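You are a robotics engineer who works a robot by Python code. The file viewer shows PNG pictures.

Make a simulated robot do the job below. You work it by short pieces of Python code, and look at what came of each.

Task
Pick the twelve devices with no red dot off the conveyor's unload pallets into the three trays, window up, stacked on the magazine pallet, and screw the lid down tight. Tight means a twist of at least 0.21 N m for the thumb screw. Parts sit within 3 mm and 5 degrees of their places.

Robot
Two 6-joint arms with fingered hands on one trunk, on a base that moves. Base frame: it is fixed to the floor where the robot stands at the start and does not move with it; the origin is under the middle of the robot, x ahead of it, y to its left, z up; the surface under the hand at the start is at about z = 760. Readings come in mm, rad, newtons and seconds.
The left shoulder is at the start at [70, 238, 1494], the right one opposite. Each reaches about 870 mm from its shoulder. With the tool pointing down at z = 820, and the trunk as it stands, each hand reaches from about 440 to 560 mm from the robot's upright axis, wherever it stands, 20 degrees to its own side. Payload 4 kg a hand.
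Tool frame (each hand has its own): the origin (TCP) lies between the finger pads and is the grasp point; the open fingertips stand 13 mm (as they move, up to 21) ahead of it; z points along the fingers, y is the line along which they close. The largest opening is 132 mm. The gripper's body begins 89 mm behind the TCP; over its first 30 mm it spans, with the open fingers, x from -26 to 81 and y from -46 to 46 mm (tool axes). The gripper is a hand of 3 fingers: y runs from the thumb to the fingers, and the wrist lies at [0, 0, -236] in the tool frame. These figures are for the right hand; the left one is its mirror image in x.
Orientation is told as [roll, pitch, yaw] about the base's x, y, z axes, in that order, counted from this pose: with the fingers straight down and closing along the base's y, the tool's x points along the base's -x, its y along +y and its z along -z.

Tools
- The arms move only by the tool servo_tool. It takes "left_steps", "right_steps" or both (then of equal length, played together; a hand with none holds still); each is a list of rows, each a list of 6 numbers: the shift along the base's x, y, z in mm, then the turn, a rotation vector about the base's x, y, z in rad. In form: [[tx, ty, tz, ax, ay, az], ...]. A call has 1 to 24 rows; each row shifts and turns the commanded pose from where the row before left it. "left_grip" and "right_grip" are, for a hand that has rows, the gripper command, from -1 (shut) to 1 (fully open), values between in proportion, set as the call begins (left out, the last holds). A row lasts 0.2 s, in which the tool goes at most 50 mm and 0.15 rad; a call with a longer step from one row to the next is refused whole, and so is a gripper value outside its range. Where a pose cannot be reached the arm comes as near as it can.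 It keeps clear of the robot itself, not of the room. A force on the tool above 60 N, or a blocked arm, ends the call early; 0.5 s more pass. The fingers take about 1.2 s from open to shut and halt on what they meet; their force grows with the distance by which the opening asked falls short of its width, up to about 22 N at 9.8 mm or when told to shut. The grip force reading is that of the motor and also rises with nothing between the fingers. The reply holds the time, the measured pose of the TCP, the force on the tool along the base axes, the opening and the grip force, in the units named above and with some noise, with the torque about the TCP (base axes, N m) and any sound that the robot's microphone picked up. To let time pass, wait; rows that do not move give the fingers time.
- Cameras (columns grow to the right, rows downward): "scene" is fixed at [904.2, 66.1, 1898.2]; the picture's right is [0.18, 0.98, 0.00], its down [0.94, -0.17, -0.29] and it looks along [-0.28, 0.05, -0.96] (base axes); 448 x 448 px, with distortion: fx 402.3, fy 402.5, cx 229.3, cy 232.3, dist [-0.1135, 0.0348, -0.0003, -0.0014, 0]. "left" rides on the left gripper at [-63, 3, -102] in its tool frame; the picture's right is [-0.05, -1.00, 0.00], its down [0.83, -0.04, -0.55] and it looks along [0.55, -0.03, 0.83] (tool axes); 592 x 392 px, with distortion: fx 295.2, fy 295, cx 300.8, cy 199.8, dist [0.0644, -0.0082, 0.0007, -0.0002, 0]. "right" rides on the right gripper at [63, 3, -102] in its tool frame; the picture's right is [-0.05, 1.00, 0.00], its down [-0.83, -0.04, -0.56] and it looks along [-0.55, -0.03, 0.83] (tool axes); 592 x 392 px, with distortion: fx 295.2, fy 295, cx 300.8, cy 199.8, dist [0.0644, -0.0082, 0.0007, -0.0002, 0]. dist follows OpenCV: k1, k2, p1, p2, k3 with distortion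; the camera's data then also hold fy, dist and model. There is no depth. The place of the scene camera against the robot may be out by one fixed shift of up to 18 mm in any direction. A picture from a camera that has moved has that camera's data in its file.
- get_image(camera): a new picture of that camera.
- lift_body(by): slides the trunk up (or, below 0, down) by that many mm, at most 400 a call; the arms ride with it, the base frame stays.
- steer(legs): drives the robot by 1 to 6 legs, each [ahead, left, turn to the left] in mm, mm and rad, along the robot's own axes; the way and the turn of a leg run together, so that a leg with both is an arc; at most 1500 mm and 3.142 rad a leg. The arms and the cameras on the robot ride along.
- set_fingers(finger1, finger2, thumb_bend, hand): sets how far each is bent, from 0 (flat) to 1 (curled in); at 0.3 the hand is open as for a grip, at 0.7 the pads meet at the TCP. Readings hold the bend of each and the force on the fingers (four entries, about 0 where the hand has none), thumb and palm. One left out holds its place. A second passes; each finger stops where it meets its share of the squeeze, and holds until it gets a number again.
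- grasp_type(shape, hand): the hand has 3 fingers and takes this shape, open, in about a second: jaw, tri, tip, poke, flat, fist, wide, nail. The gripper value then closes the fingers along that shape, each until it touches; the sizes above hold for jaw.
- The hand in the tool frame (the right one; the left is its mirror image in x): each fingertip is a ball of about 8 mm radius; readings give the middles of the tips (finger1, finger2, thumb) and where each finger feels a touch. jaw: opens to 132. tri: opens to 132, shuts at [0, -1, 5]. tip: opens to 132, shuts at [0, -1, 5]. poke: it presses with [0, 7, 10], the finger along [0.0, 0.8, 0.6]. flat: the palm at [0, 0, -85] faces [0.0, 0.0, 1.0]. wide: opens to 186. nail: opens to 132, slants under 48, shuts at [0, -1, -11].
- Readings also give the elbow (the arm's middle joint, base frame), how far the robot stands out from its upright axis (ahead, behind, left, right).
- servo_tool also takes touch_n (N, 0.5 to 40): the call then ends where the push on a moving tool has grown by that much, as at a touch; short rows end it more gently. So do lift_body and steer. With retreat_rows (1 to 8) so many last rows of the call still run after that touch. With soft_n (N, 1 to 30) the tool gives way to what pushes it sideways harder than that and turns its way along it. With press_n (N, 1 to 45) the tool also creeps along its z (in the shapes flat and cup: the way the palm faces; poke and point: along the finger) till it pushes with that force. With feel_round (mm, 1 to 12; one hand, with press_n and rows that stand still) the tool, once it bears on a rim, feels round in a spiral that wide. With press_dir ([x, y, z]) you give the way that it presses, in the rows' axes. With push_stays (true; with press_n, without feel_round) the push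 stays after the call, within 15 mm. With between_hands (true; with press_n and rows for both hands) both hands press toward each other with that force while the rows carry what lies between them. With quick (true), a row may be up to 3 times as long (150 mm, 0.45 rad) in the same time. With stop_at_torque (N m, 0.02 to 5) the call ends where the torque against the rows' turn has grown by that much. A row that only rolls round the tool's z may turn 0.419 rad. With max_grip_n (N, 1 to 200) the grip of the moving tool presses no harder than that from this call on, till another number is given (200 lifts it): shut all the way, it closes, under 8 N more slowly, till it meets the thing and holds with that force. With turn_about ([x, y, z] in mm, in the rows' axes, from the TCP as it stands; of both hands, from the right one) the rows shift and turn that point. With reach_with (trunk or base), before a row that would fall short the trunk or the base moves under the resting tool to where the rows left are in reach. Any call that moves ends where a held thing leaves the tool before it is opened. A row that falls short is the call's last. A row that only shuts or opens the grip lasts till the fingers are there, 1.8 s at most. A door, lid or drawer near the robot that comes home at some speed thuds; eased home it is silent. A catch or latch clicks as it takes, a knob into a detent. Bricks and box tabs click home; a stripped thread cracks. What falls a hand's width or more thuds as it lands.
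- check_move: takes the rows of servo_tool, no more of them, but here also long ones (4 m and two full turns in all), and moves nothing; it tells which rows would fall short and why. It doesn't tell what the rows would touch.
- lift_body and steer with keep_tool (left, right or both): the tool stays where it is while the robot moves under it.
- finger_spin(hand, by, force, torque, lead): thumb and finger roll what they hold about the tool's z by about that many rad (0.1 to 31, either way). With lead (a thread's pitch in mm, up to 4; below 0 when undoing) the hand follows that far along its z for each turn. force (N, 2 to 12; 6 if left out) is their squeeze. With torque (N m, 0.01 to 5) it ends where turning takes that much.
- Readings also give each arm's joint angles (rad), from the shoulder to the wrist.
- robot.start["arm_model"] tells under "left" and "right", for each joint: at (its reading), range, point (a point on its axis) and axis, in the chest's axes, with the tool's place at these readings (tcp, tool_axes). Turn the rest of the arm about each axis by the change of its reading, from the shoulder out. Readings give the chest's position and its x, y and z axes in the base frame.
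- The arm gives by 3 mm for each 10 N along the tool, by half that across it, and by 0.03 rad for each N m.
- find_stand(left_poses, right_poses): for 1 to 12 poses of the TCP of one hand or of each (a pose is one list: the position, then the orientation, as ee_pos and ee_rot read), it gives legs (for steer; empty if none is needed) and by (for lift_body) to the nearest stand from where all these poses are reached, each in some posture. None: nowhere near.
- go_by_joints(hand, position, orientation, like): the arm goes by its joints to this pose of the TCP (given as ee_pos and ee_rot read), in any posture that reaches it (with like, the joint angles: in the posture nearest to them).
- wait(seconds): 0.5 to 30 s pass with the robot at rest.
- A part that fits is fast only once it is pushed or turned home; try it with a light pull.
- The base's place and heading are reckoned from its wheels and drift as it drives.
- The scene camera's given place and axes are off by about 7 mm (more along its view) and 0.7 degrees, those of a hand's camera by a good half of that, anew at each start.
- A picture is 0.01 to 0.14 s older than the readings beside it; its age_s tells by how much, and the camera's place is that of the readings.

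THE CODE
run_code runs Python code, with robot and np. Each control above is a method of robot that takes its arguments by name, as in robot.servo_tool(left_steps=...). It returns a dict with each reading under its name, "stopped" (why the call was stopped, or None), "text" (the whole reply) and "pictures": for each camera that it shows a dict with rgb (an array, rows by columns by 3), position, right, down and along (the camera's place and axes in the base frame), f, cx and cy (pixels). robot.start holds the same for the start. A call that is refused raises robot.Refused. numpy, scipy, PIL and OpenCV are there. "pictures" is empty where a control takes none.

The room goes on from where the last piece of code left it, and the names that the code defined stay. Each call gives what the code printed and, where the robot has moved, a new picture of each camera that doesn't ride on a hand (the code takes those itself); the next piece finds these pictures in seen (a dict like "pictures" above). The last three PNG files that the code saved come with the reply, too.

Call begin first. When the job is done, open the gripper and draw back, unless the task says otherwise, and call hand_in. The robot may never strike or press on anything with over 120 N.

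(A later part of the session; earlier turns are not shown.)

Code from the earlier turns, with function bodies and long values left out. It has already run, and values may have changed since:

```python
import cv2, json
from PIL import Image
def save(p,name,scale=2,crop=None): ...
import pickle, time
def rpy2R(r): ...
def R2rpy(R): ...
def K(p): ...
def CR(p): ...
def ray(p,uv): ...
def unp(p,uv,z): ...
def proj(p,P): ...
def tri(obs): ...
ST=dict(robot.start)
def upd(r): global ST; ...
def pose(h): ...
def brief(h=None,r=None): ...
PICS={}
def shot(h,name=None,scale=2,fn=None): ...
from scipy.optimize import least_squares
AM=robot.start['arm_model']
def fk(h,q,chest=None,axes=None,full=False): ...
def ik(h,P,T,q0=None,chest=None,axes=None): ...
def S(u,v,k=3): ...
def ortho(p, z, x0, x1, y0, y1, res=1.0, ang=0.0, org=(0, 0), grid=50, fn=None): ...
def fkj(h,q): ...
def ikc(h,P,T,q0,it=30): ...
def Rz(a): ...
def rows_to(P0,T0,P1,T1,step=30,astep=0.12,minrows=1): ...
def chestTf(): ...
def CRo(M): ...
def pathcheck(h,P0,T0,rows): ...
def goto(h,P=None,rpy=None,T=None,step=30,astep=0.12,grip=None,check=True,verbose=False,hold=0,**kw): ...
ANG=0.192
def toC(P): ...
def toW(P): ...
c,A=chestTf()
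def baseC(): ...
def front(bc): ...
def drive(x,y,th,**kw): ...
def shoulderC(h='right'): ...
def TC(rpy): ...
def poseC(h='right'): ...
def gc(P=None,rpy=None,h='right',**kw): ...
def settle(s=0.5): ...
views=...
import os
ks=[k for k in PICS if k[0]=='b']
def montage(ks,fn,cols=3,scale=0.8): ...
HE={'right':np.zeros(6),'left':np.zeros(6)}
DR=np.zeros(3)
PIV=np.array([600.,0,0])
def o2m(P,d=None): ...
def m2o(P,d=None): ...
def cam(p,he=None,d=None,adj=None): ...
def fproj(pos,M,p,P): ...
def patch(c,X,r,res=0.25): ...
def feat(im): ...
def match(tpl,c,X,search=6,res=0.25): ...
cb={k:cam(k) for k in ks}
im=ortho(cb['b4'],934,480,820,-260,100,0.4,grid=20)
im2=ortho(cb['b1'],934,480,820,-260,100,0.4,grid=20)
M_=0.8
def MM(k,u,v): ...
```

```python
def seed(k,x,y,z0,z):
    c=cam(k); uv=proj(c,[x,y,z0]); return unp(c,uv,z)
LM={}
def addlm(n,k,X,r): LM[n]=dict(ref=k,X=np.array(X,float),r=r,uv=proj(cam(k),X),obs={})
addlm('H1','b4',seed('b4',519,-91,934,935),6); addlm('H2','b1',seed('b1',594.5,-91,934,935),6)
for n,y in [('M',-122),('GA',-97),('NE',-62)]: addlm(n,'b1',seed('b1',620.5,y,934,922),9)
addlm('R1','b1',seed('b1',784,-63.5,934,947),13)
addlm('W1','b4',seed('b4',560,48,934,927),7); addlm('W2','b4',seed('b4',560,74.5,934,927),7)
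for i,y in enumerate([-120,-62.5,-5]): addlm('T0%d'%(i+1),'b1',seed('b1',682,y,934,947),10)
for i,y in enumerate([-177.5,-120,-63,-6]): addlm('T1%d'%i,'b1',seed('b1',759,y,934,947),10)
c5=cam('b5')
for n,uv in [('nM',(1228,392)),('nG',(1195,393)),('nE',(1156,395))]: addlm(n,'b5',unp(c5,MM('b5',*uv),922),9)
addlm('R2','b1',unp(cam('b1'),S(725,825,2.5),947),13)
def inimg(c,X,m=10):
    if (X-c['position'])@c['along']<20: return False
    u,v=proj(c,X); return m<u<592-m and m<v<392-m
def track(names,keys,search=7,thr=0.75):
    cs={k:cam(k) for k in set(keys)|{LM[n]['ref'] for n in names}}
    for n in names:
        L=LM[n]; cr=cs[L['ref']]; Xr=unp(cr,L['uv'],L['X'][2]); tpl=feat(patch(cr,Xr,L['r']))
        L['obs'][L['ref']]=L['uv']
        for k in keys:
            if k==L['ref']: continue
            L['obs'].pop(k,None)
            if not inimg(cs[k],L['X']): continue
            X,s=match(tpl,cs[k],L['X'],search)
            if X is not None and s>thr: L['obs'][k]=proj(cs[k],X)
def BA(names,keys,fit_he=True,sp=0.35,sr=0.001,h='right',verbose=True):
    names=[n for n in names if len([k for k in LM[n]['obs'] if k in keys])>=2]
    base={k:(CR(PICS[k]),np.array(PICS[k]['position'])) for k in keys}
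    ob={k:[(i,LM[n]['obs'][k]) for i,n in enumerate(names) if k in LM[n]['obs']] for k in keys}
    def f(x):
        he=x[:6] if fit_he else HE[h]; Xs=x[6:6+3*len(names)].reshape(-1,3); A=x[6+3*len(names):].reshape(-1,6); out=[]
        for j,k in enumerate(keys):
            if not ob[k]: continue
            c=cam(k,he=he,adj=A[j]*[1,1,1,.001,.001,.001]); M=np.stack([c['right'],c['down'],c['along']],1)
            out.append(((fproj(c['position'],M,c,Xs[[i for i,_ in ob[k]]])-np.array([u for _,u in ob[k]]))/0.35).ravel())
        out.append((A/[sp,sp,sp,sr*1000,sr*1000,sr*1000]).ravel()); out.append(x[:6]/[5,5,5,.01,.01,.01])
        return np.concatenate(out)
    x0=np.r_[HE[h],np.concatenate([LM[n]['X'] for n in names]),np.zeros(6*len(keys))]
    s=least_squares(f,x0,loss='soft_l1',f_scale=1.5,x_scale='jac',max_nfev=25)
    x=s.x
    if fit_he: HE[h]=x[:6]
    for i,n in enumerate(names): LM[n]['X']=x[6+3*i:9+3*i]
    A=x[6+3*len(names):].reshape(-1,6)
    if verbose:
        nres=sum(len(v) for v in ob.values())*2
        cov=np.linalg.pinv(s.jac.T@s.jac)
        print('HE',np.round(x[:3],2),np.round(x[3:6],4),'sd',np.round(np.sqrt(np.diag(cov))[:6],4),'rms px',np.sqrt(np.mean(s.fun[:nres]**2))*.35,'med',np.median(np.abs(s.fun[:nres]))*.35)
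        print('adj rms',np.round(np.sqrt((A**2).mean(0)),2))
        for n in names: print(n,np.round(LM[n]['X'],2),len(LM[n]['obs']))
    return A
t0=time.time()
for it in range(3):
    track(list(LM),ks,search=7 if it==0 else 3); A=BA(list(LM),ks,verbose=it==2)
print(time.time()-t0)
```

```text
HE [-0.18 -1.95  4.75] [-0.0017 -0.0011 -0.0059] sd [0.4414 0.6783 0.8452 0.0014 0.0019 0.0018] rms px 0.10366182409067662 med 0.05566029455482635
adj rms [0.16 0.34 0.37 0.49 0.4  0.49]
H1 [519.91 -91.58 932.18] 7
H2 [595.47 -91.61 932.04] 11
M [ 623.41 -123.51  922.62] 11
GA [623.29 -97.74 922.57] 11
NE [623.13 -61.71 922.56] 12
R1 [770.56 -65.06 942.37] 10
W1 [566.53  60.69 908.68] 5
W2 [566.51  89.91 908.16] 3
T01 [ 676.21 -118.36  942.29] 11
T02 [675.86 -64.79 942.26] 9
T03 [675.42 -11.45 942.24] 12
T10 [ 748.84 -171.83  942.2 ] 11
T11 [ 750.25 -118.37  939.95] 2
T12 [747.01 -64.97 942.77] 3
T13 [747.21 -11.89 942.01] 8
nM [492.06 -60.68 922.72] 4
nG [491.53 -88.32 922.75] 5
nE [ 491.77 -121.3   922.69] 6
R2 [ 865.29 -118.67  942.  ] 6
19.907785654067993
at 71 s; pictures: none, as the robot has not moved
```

```python
ims=[ortho(cam(k),942.2,635,800,-205,20,0.25,grid=10) for k in ['b1','b3']]
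ims2=[ortho(cam(k),922.6,635,800,-205,20,0.25,grid=10) for k in ['b1','b2']]
Image.fromarray(np.vstack([np.hstack(ims),np.hstack(ims2)])).save('o.png')
def toolpts(p,pts,h='right'):
    st=p['st']; P=np.array(st[h+'_ee_pos']); T=rpy2R(st[h+'_ee_rot'])
    return o2m(toC(P+np.array(pts,float)@T.T),p.get('DR',np.zeros(3)))
def draw(im,c,P,col=(0,255,0),scale=2,closed=True,crop=(0,0)):
    uv=(proj(c,P).reshape(-1,2)-np.array(crop)+.5)*scale-.5
    cv2.polylines(im,[np.round(uv*16).astype(np.int32)],closed,col,1,cv2.LINE_AA,4)
def ball(c,X,r):
    d=X-c['position']; d/=np.linalg.norm(d); a=np.cross(d,[0,0,1.]); a/=np.linalg.norm(a); b=np.cross(d,a)
    t=np.linspace(0,2*np.pi,40); return X+r*(np.outer(np.cos(t),a)+np.outer(np.sin(t),b))
def big(p,scale=2): return cv2.resize(p['rgb'],None,fx=scale,fy=scale,interpolation=cv2.INTER_CUBIC)
upd(robot.grasp_type(shape='tip',hand='right')); upd(robot.servo_tool(right_steps=[[0]*6],right_grip=-0.3)); settle()
p=shot('right'); c=cam(p); im=big(p,2.5)
for X in toolpts(p,ST['right_fingertips']): draw(im,c,ball(c,X,8),scale=2.5)
Image.fromarray(im).save('f.png'); print(ST['right_fingertips'],ST['right_width'])
```

```text
[[11.1, 31.0, 5.3], [-11.9, 31.7, 6.1], [0.2, -32.3, 4.2]] 45.2
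at 75 s; pictures: scene, o.png, f.png
```

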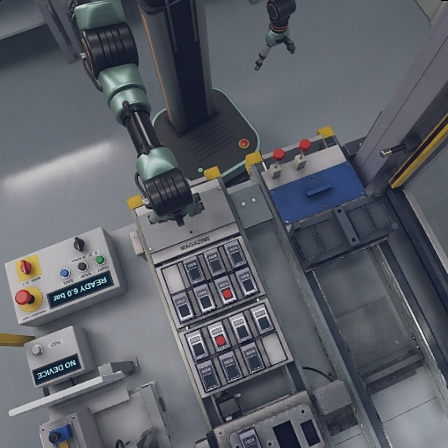

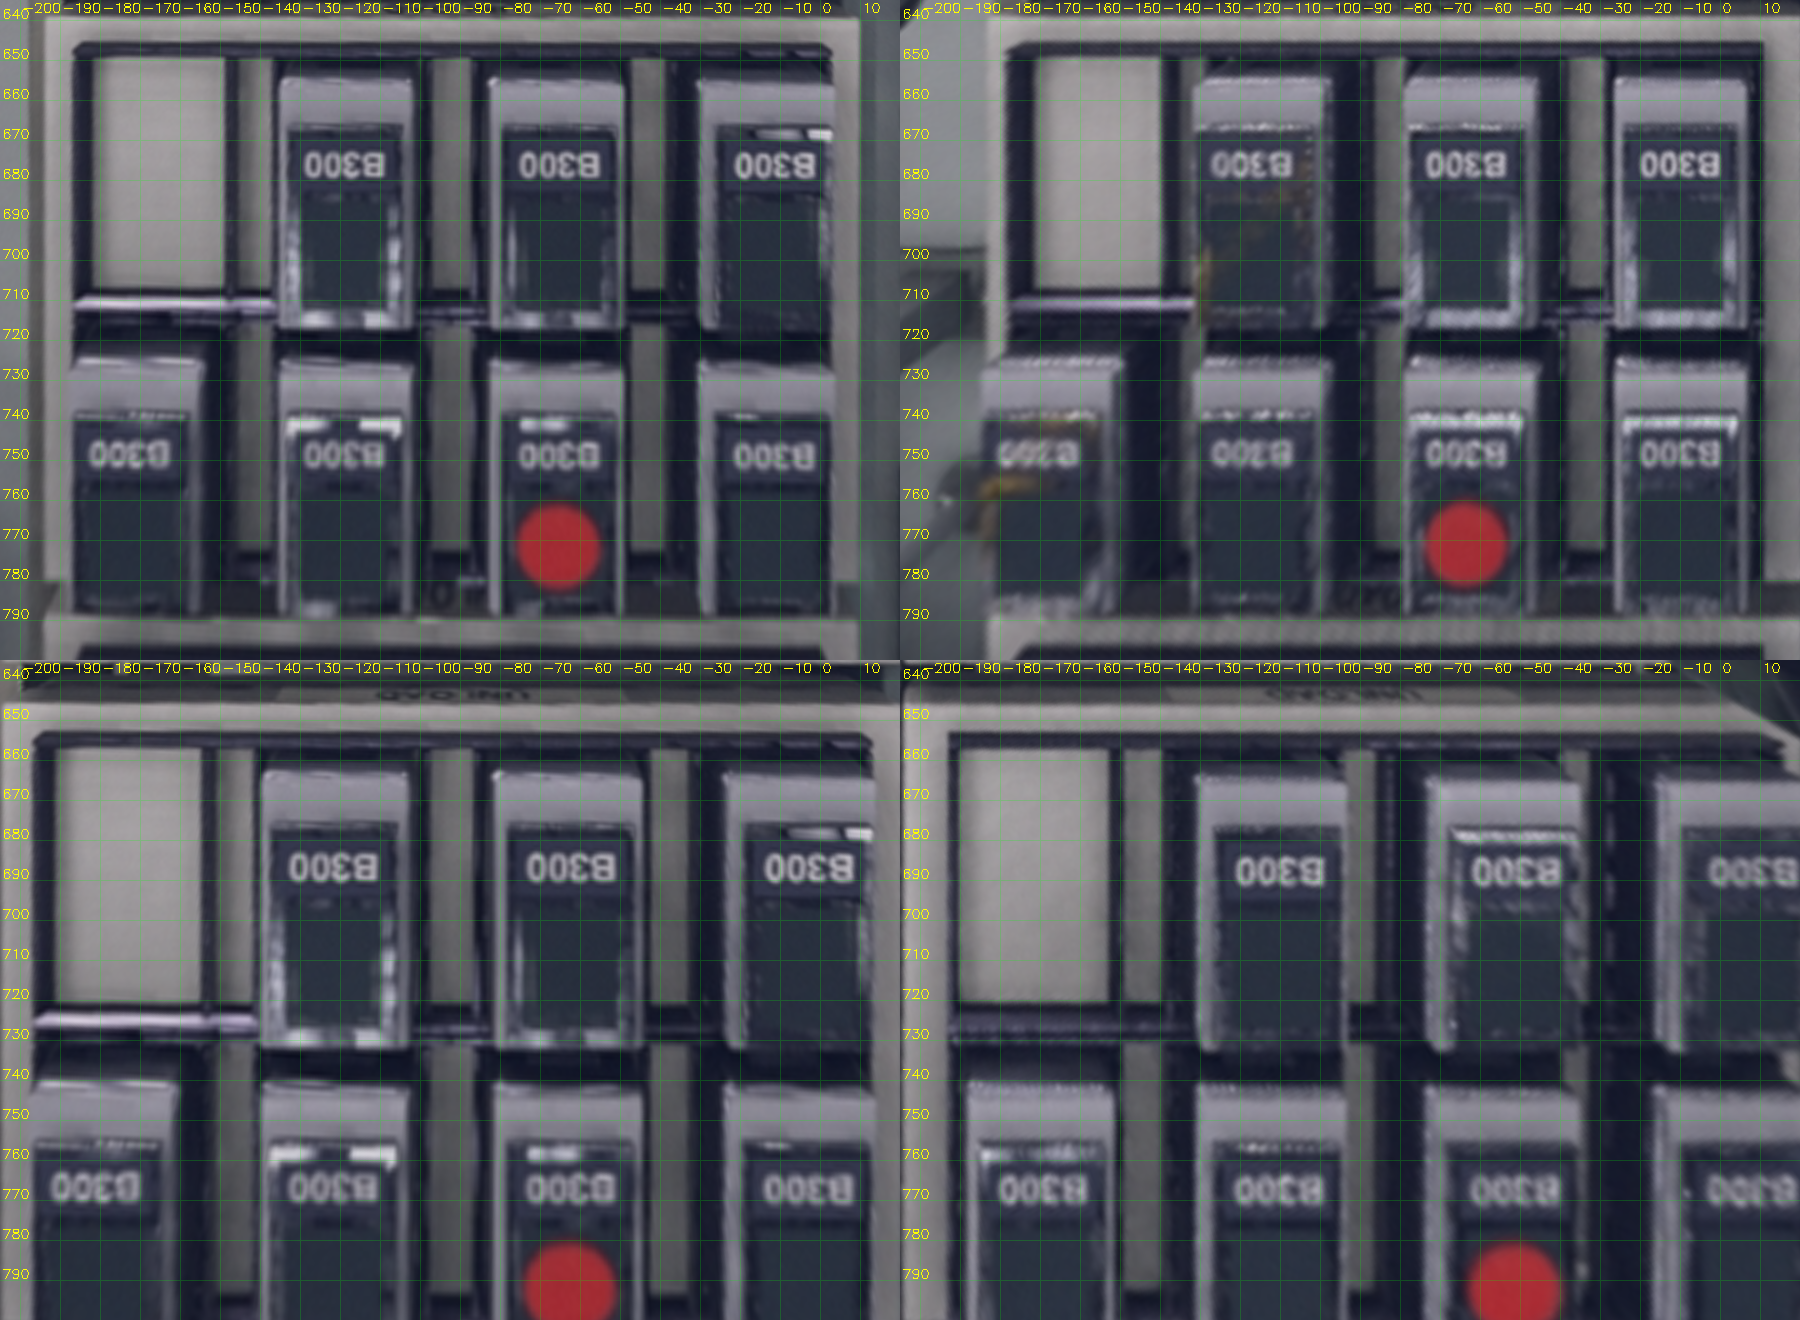

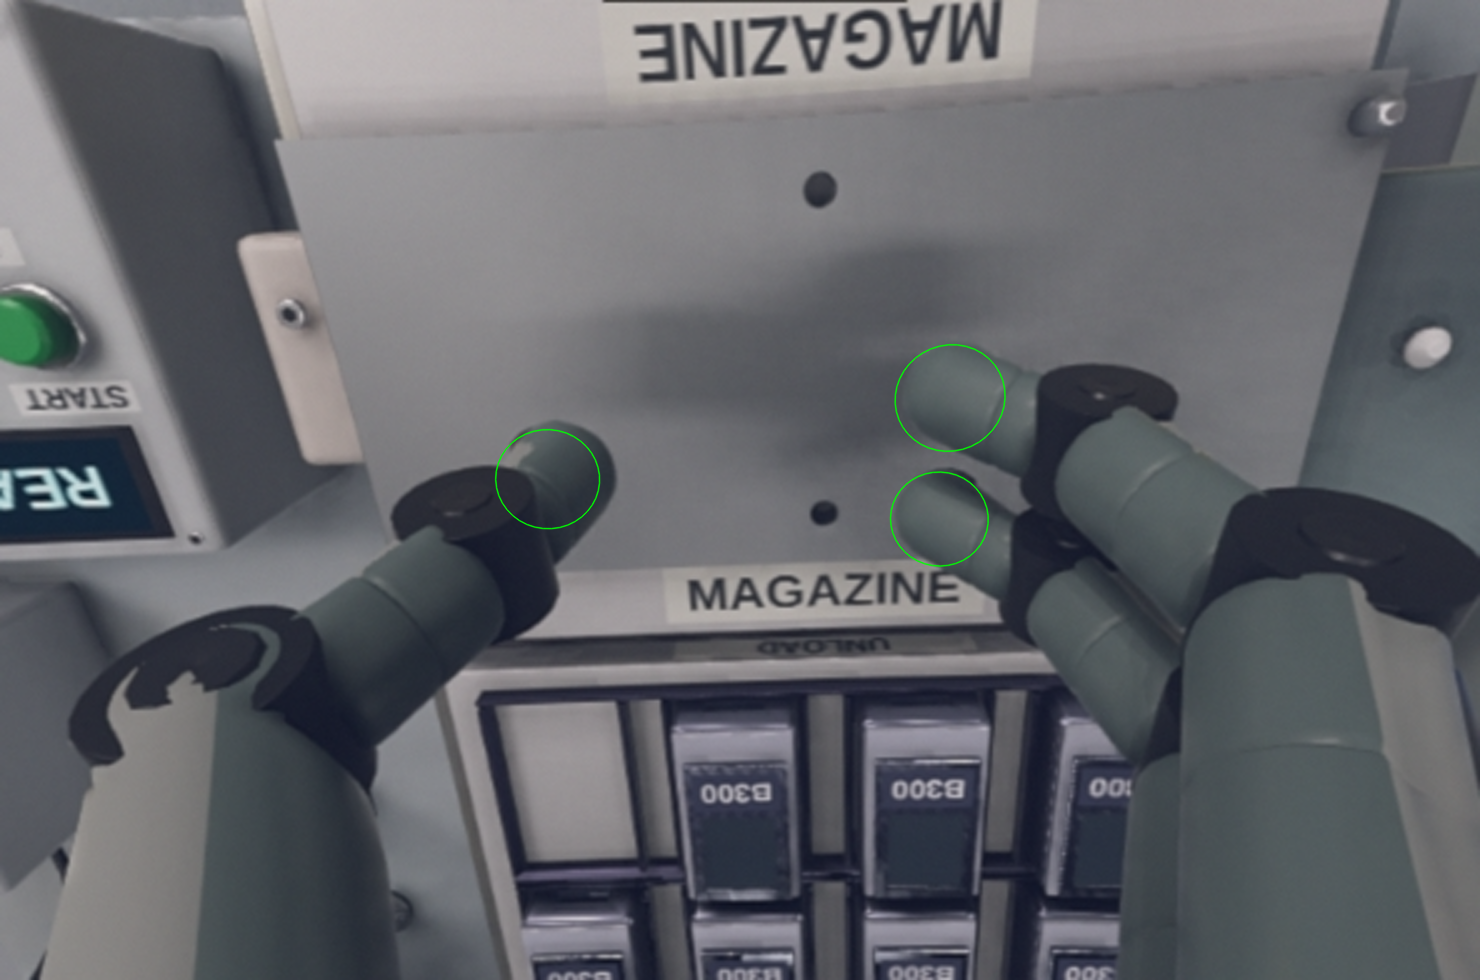

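```python
gc([630,-70,1110],[0,0,0])
upd(robot.grasp_type(shape='jaw',hand='right')); upd(robot.servo_tool(right_steps=[[0]*6],right_grip=-0.45)); settle()
p=shot('right'); c=cam(p); im=big(p,2)
for X in toolpts(p,ST['right_fingertips']): draw(im,c,ball(c,X,8),scale=2)
Image.fromarray(im).save('f.png'); print(ST['right_fingertips'],ST['right_width'])
upd(robot.servo_tool(right_steps=[[0]*6],right_grip=1))
drive(-20,420,0.2)
print(shoulderC(),poseC())
settle(); shot('right','c0');
```

```text
[[12.1, 25.8, 5.3], [-11.9, 26.4, 4.8], [0.2, -26.2, 4.0]] 35.2
base C [-2.09370e+01  4.16346e+02  2.01000e-01] front 247 stopped None
[  94.40919299  197.45362959 1494.12073675] (array([ 656.82162585,  207.27236144, 1109.9       ]), array([ 0.002,  0.002, -0.005]))
at 84 s; pictures: scene, f.png, c0.png
```

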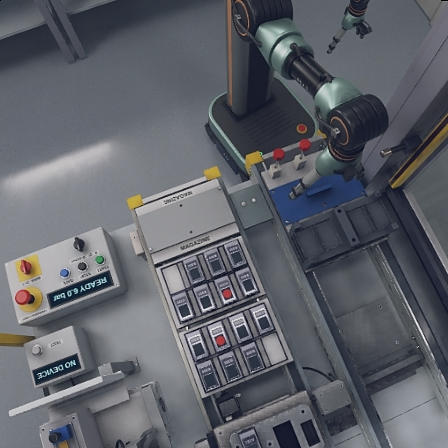

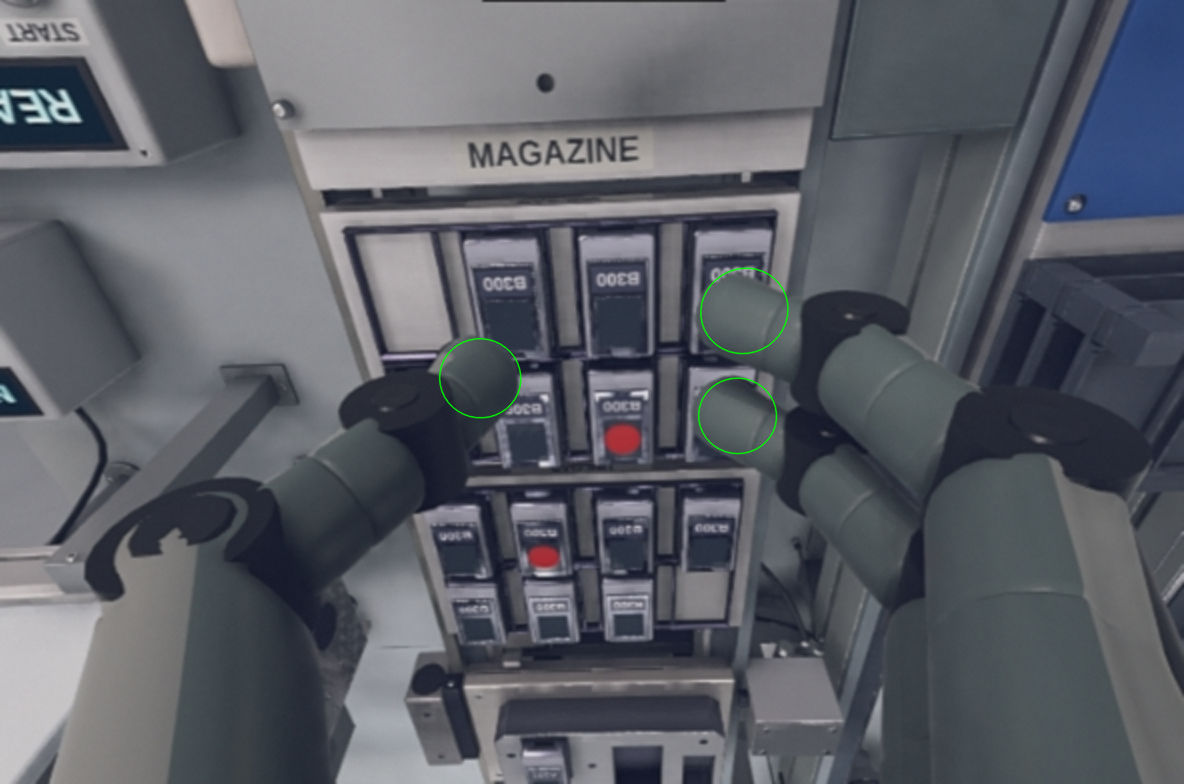

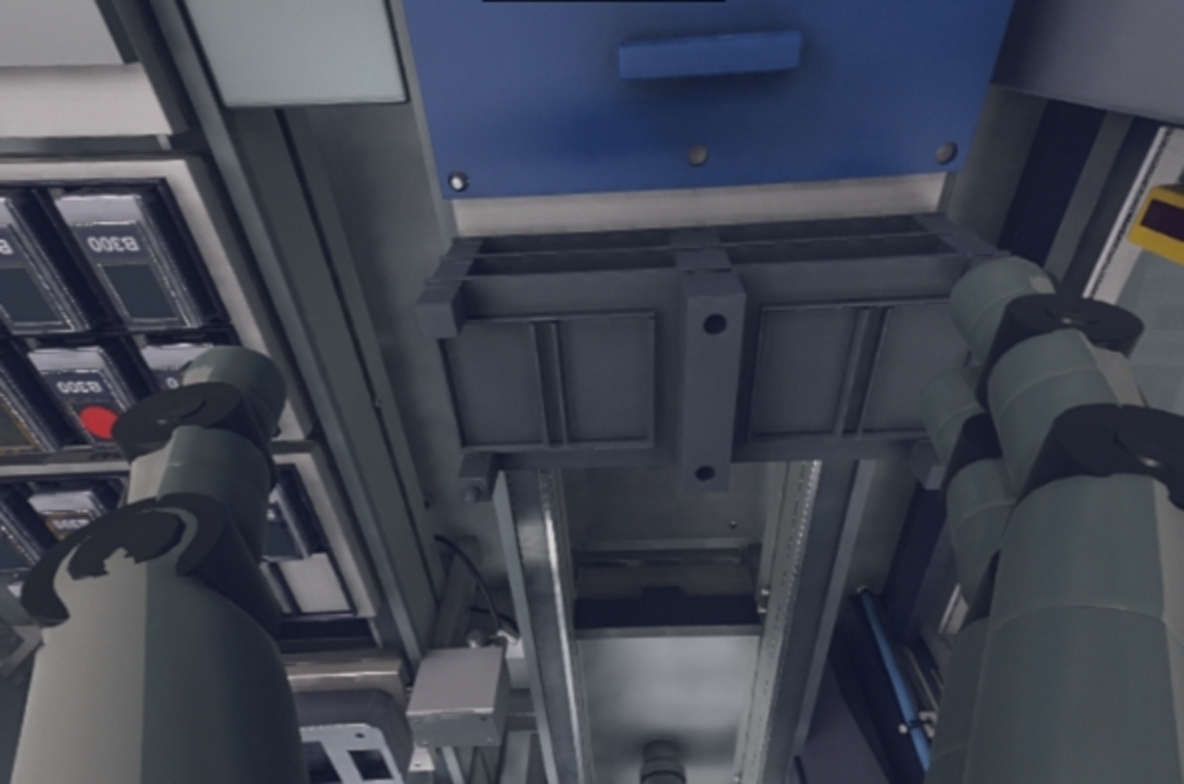

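```python
print(ST['text'].split('joints allow')[-1][:80], ST['right_joint angles'])
views=[([695,240,1100],[0,0,0]),([695,150,1100],[0,0,0.5]),([690,130,1085],[0,0,1.0]),([680,250,1085],[0,0,-0.5]),([620,230,1100],[0,0,0]),([600,200,1095],[0,0,0.0]),([600,130,1095],[0,0,0.8]),([600,130,1095],[0,0,1.57]),([630,200,1095],[0,0,2.4]),([630,210,1095],[0,0,3.0])]
for i,(P,rp) in enumerate(views):
    try:
        gc(P,rp); settle(); PICS['c%d'%(i+1)]=shot('right')
    except RuntimeError as e: print(i,e)
kc=[k for k in PICS if k[0]=='c']; montage(kc,'m.png'); save(PICS['c1'],'c1.png',2.5); brief('right')
```

```text
time_s: 84.2
left_ee_pos: [-98.8, 694.6, 692.8]
left_ee_rot: [0.0, 0.009, 0.393] [0.775, 0.213, 0.0, 1.058, 0.159, -1.841, -1.471]
7 path unreachable 10.1 q=[ 0.54  0.41  0.    1.34  0.37 -1.9  -3.  ]
8 path unreachable 256.3 q=[ 0.67  0.23  0.    1.19  0.19 -1.87 -3.  ]
9 path unreachable 433.6 q=[ 0.67  0.21  0.    1.19  0.17 -1.87 -3.  ]
right pos [565.1, 240.3, 1093.8] rot [0.005, 0.0, 0.993] F [1.3, 0.3, -0.3] T [0.0, -0.02, 0.0] w 131.9 g 0.1 q [0.531, 0.417, 0.0, 1.349, 0.379, -1.899, -2.262]
  t 98.7 stopped None base [-100.0, 404.6, 0.393] chest [-98.4, 405.6, 1493.4]
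at 99 s; pictures: scene, m.png, c1.png
```

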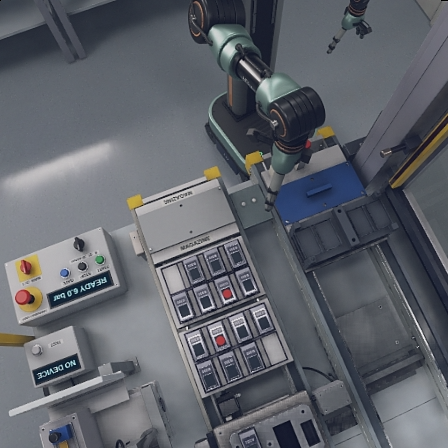

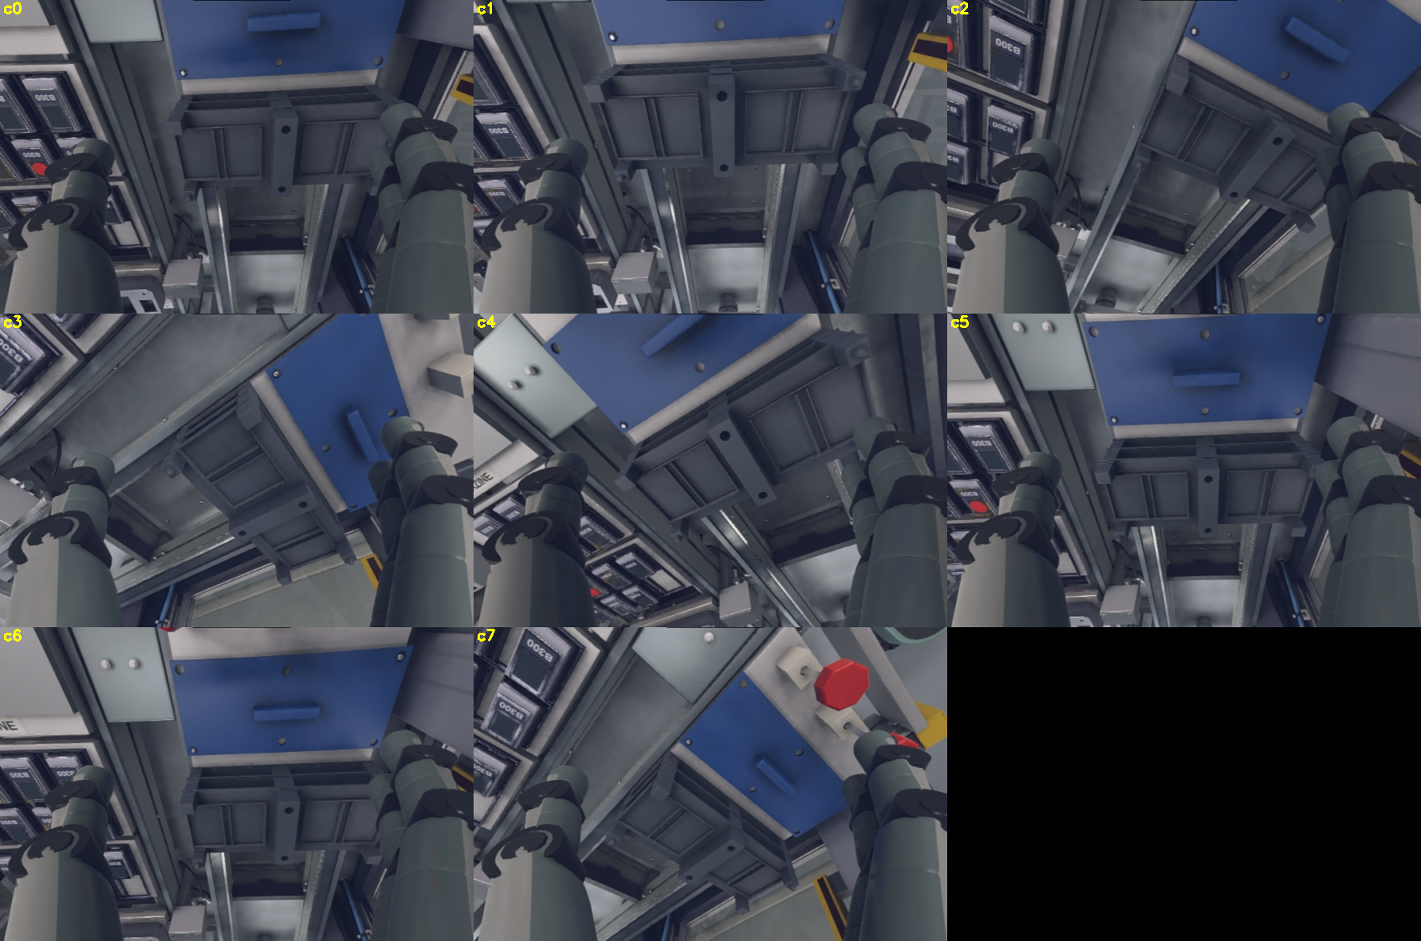

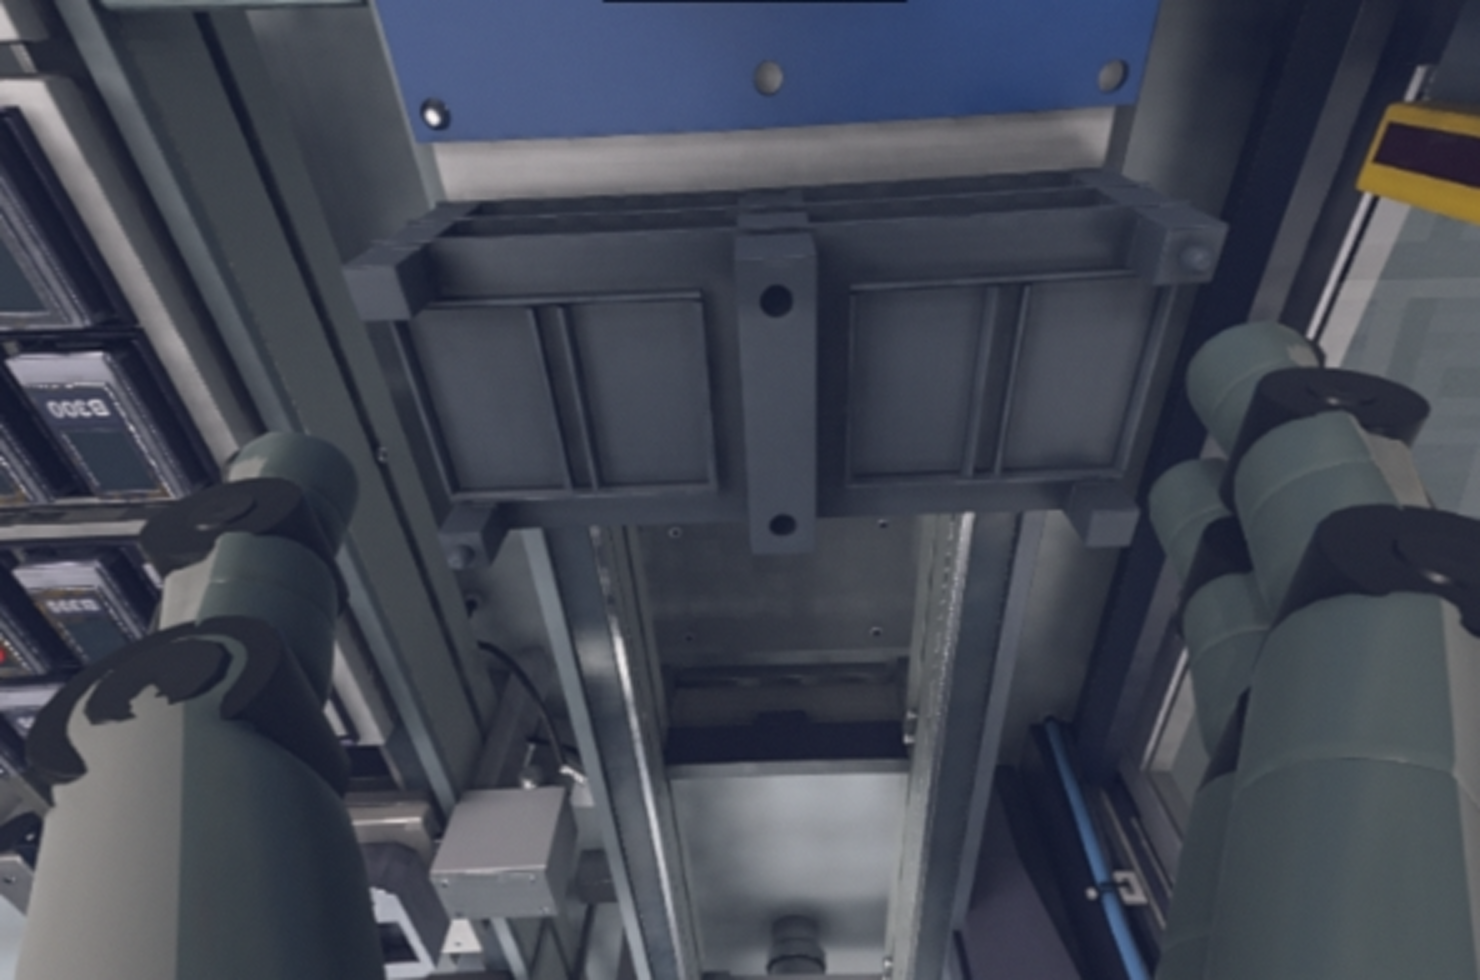

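```python
def tpl_of(n):
    L=LM[n]; cr=cam(L['ref']); return feat(patch(cr,unp(cr,L['uv'],L['X'][2]),L['r']))
def localize(keys,names,search=8,thr=0.75,apply=True,prior=(10,10,0.01),verbose=True):
    global DR
    d=np.array(PICS[keys[0]].get('DR',DR),float); d0=d.copy()
    for it in range(2):
        obs=[]
        for k in keys:
            c=cam(k,d=d)
            for n in names:
                if not inimg(c,LM[n]['X']): continue
                X,s=match(tpl_of(n),c,LM[n]['X'],search if it==0 else 3)
                if X is not None and s>thr: obs.append((k,n,proj(c,X),s))
        def f(x): return np.r_[np.concatenate([(proj(cam(k,d=x),LM[n]['X'])-uv)/0.6 for k,n,uv,s in obs]),(x-d0)/prior]
        s=least_squares(f,d,loss='soft_l1',x_scale=[1,1,.002]); d=s.x
    if verbose: print('DR',np.round(d,4),'n',len(obs),'med px',np.round(np.median(np.abs(s.fun[:-3]))*.6,2),sorted({n for _,n,_,_ in obs}))
    if apply:
        DR=d.copy()
        for k in keys: PICS[k]['DR']=d.copy()
    return d
localize(kc,list(LM))
def MMk(keys,k,u,v,sc=0.8): i=keys.index(k); return (u/sc-592*(i%3),v/sc-392*(i//3))
def trik(keys,obs): 
    X,e=tri([(cam(k),MMk(keys,k,u,v)) for k,u,v in obs]); print(np.round(X,1),e); return X
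tA=trik(kc,[('c0',286,129),('c1',722,96),('c2',1277,141),('c3',303,504),('c4',725,436),('c5',1208,479)])
tB=trik(kc,[('c0',282,189),('c1',724,168),('c2',1234,194),('c3',242,533),('c4',762,495),('c5',1209,530)])
lB=trik(kc,[('c0',279,62),('c1',719,25),('c2',1285,75),('c4',700,367),('c5',1206,411),('c6',282,741)])
lA=trik(kc,[('c3',393,412),('c5',1206,336),('c6',287,671),('c7',801,752)])
lC=trik(kc,[('c5',1094,332),('c6',180,670),('c7',743,684)])
lD=trik(kc,[('c0',378,61),('c1',829,24),('c5',1298,411),('c6',374,741)])
```

```text
DR [-1.3484 -0.2317  0.0061] n 11 med px 0.54 ['NE', 'R1', 'T01', 'T02', 'T03', 'T13']
[697.6 247.7 997.8] [[-0.6, -0.0], [1.5, -0.2], [0.1, -0.4], [-1.3, 1.4], [-1.5, -0.9], [-0.3, -0.2]]
[773.4 248.  997.7] [[-0.1, -0.2], [1.6, -0.8], [-0.2, 0.3], [-0.2, 0.7], [0.1, -0.1], [-1.6, 0.0]]
[651.3 248.3 925.5] [[-0.2, -0.3], [2.3, 0.3], [-0.5, 0.5], [-1.0, 0.0], [-1.8, 0.1], [0.9, -0.1]]
[574.6 248.  926.8] [[-0.6, 3.1], [-1.9, -2.9], [0.7, -2.1], [-2.4, 0.5]]
[569.8 141.1 928.2] [[-1.1, 0.1], [0.9, -1.5], [-0.9, 0.9]]
[656.5 355.2 925.6] [[0.2, -0.6], [1.5, 0.0], [-1.2, 0.3], [-0.2, 0.1]]
at 99 s; pictures: none, as the robot has not moved
```

```python
for n,k,X in [('tA','c1',tA),('tB','c1',tB),('lA','c6',lA),('lB','c5',lB),('lC','c6',lC),('lD','c5',lD)]:
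    addlm(n,k,X,6)
def recenter(n,dark=True,r=3.3):
    L=LM[n]; c=cam(L['ref']); X=unp(c,L['uv'],L['X'][2]); g=np.arange(-6,6.01,.25); D=np.hypot(*np.meshgrid(g,g))
    t=cv2.GaussianBlur((D>r).astype('f4')*(1 if dark else -1),(0,0),2)
    Y,s=match(t,c,X,3); 
    if Y is not None: L['uv']=proj(c,Y); L['X']=Y
    return s
print([round(float(recenter(n,n[0]=='t')),2) for n in ['tA','tB','lA','lB','lC','lD']])
print([round(float(recenter(n)),2) for n in ['H1','H2']])
newn=['tA','tB','lA','lB','lC','lD']
for it in range(2):
    track(newn,kc,search=4,thr=0.7); track(['H1','H2'],ks,search=3)
    A=BA([n for n in LM if n not in('T11','T12')],ks+kc,verbose=it==1)
def enh(im,lo=20,hi=130): return np.clip((im.astype('f4')-lo)*255/(hi-lo),0,255).astype('u1')
def gridon(im,x0,y0,res,grid):
    ov=im.copy(); H,W=im.shape[:2]
    gx=np.arange(np.ceil(x0/grid)*grid,x0+H*res,grid); gy=np.arange(np.ceil(y0/grid)*grid,y0+W*res,grid)
    for g in gx: i=int(round((g-x0)/res)); cv2.line(ov,(0,i),(W,i),(0,255,0),1)
    for g in gy: j=int(round((g-y0)/res)); cv2.line(ov,(j,0),(j,H),(0,255,0),1)
    im=cv2.addWeighted(im,.8,ov,.2,0)
    for g in gx: cv2.putText(im,'%d'%g,(2,int((g-x0)/res)-2),0,.4,(255,255,0),1)
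    for g in gy: cv2.putText(im,'%d'%g,(int((g-y0)/res)+2,12),0,.4,(255,255,0),1)
    return im
def orth(k,z,x0,x1,y0,y1,res,grid=10,lo=0,hi=255): return gridon(enh(ortho(cam(k),z,x0,x1,y0,y1,res,grid=0),lo,hi),x0,y0,res,grid)
zt=LM['tA']['X'][2]
Image.fromarray(np.vstack([np.hstack([orth(k,z,665,810,120,375,0.28,10,20,130) for k in ['c1','c2']]) for z in [zt,zt-21]])).save('o.png')
```

```text
[0.78, 0.85, 0.0, 0.86, 0.51, 0.39]
[0.97, 0.98]
HE [-0.2  -1.85  4.75] [-0.0016 -0.0024 -0.0052] sd [0.4201 0.6721 0.8486 0.0013 0.0017 0.0017] rms px 0.14552508288459665 med 0.06780934898319657
adj rms [0.21 0.39 0.3  0.54 0.46 0.53]
H1 [520.01 -91.88 932.28] 7
H2 [595.45 -92.07 932.13] 11
M [ 623.38 -123.77  922.74] 11
GA [623.3  -98.01 922.67] 11
NE [623.2  -61.99 922.63] 12
R1 [770.57 -65.52 942.43] 10
W1 [566.76  60.41 908.72] 5
W2 [566.79  89.68 908.12] 3
T01 [ 676.18 -118.68  942.39] 11
T02 [675.91 -65.12 942.32] 9
T03 [675.54 -11.8  942.27] 12
T10 [ 748.7  -172.22  942.33] 11
T13 [747.32 -12.33 942.02] 8
nM [492.17 -60.81 922.8 ] 4
nG [491.6  -88.44 922.85] 5
nE [ 491.8  -121.4   922.81] 6
R2 [ 865.21 -119.23  942.08] 6
tA [697.08 247.06 998.84] 8
tB [773.1  246.87 998.54] 8
lB [650.97 248.5  922.13] 4
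lC [569.52 143.48 926.08] 2
lD [655.49 354.28 922.94] 7
at 99 s; pictures: o.png
```

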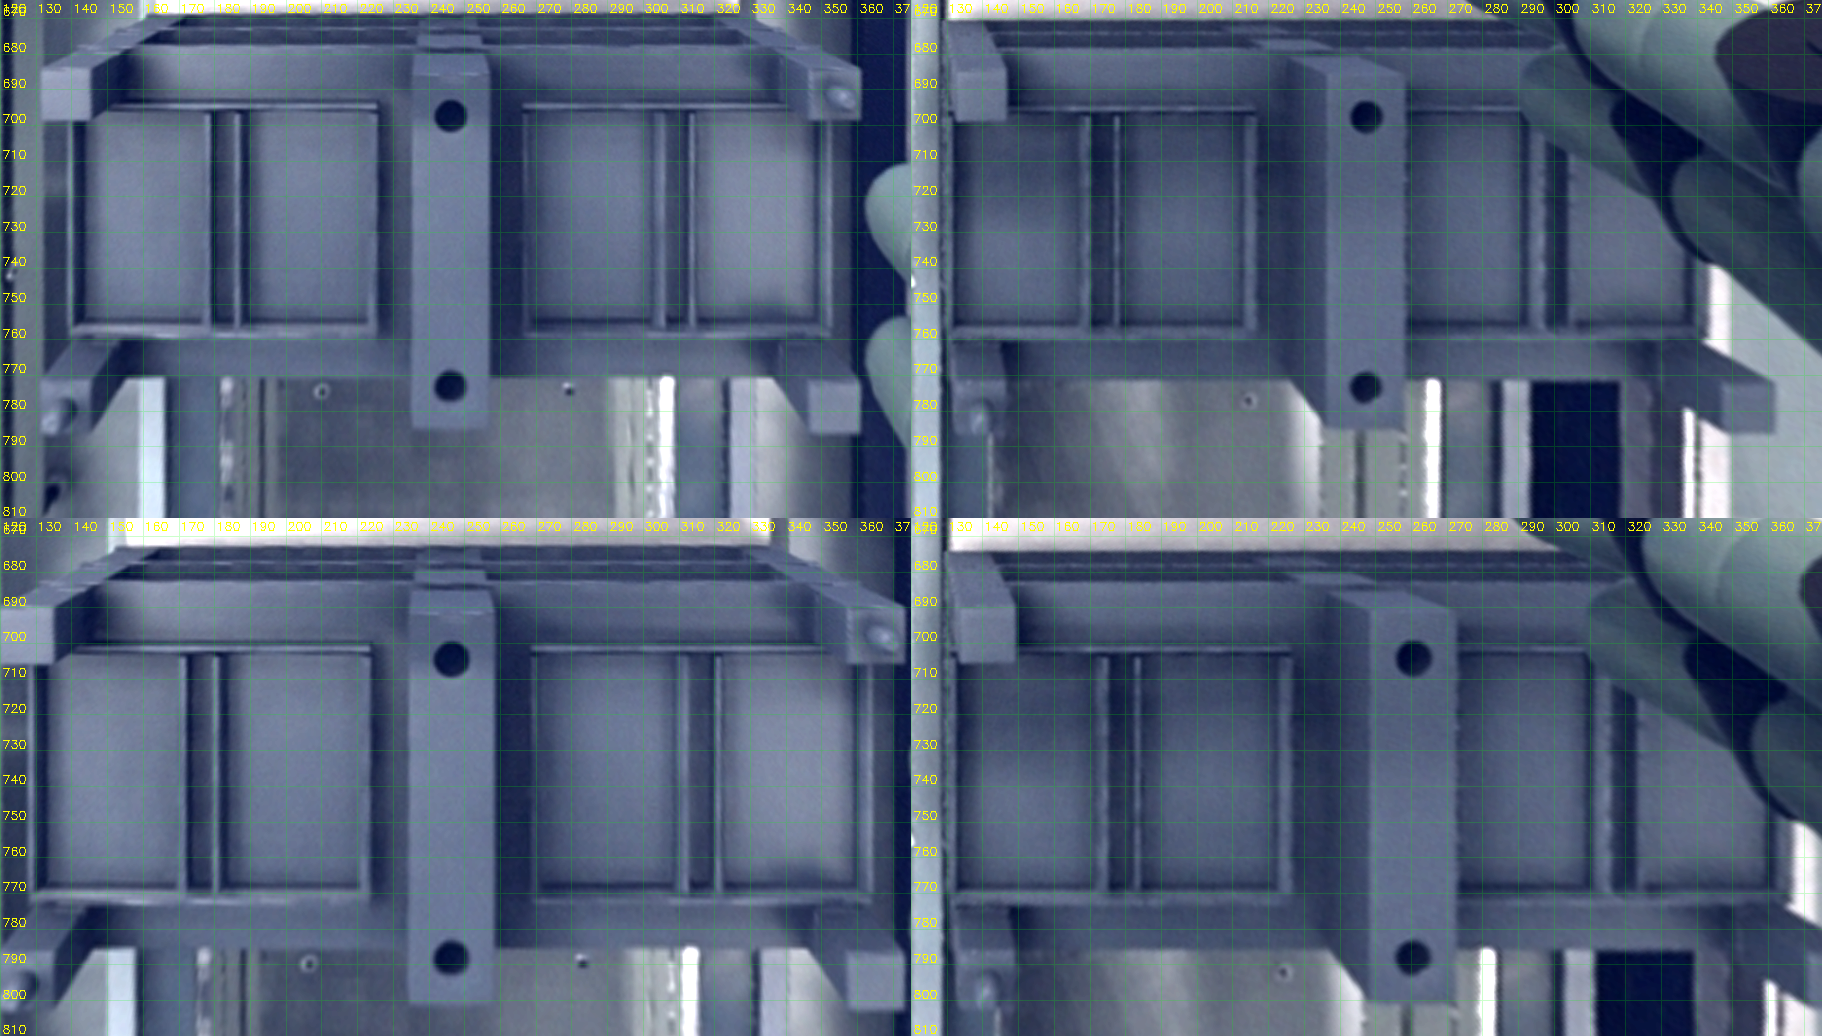

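```python
RG=np.array(AM['right']['range'])
def margin(stand,poses,cz=1494,h='right',ret=False):
    bx,by,th=stand; A=Rz(th); c=np.array([bx+2,by,cz]); worst=9; out=[]
    for P,rp in poses:
        q,n,_=ikc(h,A.T@(np.array(P,float)-c),A.T@rpy2R(rp),[0.4,0.3,0,1.4,0.2,-1.7,-1.5-rp[2]+th],20)
        if n>0.5: m=-n/100
        else: m=min(q[0]-RG[0,0],q[1]+0.08,q[3]-0.45,RG[3,1]-q[3],q[5]-RG[5,0],-0.35-q[5],3.0-abs(q[6]),2.2-q[1])
        worst=min(worst,m); out.append((P,round(m,2),np.round(q,2).tolist()))
        if not ret and worst<-0.3: break
    return out if ret else worst
def search(poses,xs,ys,ths,czs=(1494,)):
    res=[]
    for th in ths:
        xmax=428-front([0,0,th])
        for cz in czs:
            for x in sorted({min(x,xmax) for x in xs}):
                for y in ys: res.append((round(margin((x,y,th),poses,cz),3),round(x),y,th,cz))
    res.sort(reverse=True); return res
Z=[0,0,0]
ptr=[([735,247,945],Z),([558,-92,1032],Z),([735,247,1020],Z),([558,-92,950],Z),([680,0,1030],Z)]
t0=time.time(); res=search(ptr,[110,130,150,170],range(250,420,20),[0,0.1,0.2,0.3]); print(res[:8],time.time()-t0)
for o in margin(res[0][1:4],ptr,ret=True): print(o)
# finger geometry from the jaw picture
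c=cam(p); Pt=toolpts(p,[[0,0,0],[1,0,0],[0,1,0],[0,0,1]]); O=Pt[0]; Tt=(Pt[1:]-O).T
def toolhit(c,O,Tt,uv,x):
    d=Tt.T@ray(c,uv)[0]; o=Tt.T@(c['position']-O); return o+d*(x-o[0])/d[0]
for n,uv,x in [('thumb j2',(388,402),10),('thumb j1',(186,512),11),('f j2',(850,316),21),('f j1',(1043,416),23)]:
    print(n,np.round(toolhit(c,O,Tt,S(*uv,2),x),1))
```

```text
[(np.float64(0.163), 110, 410, 0.2, 1494), (np.float64(0.127), 110, 390, 0.2, 1494), (np.float64(0.091), 110, 370, 0.2, 1494), (np.float64(0.053), 110, 410, 0.1, 1494), (np.float64(0.053), 110, 350, 0.2, 1494), (np.float64(0.047), 130, 410, 0.1, 1494), (np.float64(0.042), 130, 350, 0.2, 1494), (np.float64(0.041), 150, 410, 0.1, 1494)] 1.5538005828857422
([735, 247, 945], np.float64(0.16), [0.59, 0.08, 0.0, 0.87, 0.07, -1.46, -1.42])
([558, -92, 1032], np.float64(0.66), [-0.49, 1.36, 0.0, 1.57, 1.36, -1.09, -1.37])
([735, 247, 1020], np.float64(0.18), [0.56, 0.1, 0.0, 1.15, 0.08, -1.71, -1.41])
([558, -92, 950], np.float64(0.78), [-0.22, 0.95, 0.0, 1.35, 1.01, -1.23, -1.56])
([680, 0, 1030], np.float64(0.36), [0.29, 0.69, 0.0, 1.29, 0.65, -1.65, -1.55])
thumb j2 [ 10.  -35.6 -18.7]
thumb j1 [ 11.  -52.4 -43.4]
f j2 [ 21.   36.4 -16.8]
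f j1 [ 23.   45.7 -45.8]
at 99 s; pictures: none, as the robot has not moved
```

```python
def shot(h,name=None,scale=2,fn=None):
    p=dict(robot.get_image(camera=h)['pictures'][h])
    p['st']={k:v for k,v in ST.items() if k not in('pictures','text','arm_model')}; p['cam']=h; p['DR']=DR.copy()
    if name: PICS[name]=p
    if fn: save(p,fn,scale)
    return p
def poseM(h='right'):
    P,T=pose(h); return o2m(toC(P)),R2rpy(Rz(DR[2]-ANG)@T)
def gm(P=None,rpy=None,h='right',**kw):
    return goto(h,None if P is None else toW(m2o(P)),T=None if rpy is None else Rz(ANG-DR[2])@rpy2R(rpy),**kw)
def avgpose(n=3,h='right'):
    Ps=[];Rs=[];Fs=[]
    for i in range(n):
        settle(); Ps.append(ST[h+'_ee_pos']); Rs.append(ST[h+'_ee_rot']); Fs.append(ST[h+'_ft_force'])
    ST[h+'_ee_pos']=np.round(np.mean(Ps,0),2).tolist(); ST[h+'_ee_rot']=np.round(np.mean(Rs,0),4).tolist(); ST[h+'_ft_force']=np.round(np.mean(Fs,0),2).tolist()
    return poseM(h)
def fine(P,rpy,tol=0.4,atol=0.003,n=3,verbose=True,**kw):
    gm(P,rpy,**kw)
    for i in range(n+1):
        p,r_=avgpose(3); e=np.array(P)-p; ea=np.array(rpy)-r_
        if (np.abs(e).max()<tol and np.abs(ea).max()<atol) or i==n: break
        gm(P,rpy)
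    if verbose: print('fine',i,'at',np.round(p,2),np.round(r_,4),'F',ST['right_ft_force'])
    return p,r_
def pm(): 
    p,r_=poseM(); print('TCP',np.round(p,1),np.round(r_,3),'F',ST['right_ft_force'],'T',ST['right_torque'],'w',ST['right_width'],'g',ST['right_grip_force'],'ff',ST['right_finger forces'],'stop',ST['stopped'])
gm([610,200,1100],[0,0,0])
drive(112,410,0.2); pm()
gm([735,247,1075],[0,0,0]); settle(); shot('right','d0')
gm([700,235,1065],[0,0,0]); settle(); shot('right','d1')
gm([735,150,1065],[0,0,0]); settle(); shot('right','d2')
localize(['d0','d1','d2'],[n for n in LM if n not in('T11','T12','lA','lC')])
montage(['d0','d1','d2'],'m.png',cols=2,scale=1.3)
```

```text
base C [1.1547e+02 4.1163e+02 2.0100e-01] front 384 stopped None
TCP [ 745.9  195.6 1098.2] [-0.003  0.009  0.   ] F [-0.6, 0.3, -0.3] T [-0.06, 0.01, -0.01] w 131.9 g 0.0 ff [0.0, 0.0, 0.0, 0.0, 0.0, 0.0] stop None
DR [-2.5841  0.9152  0.0052] n 11 med px 0.5 ['R1', 'R2', 'T13', 'lB', 'lD', 'tA', 'tB']
at 109 s; pictures: scene, m.png
```

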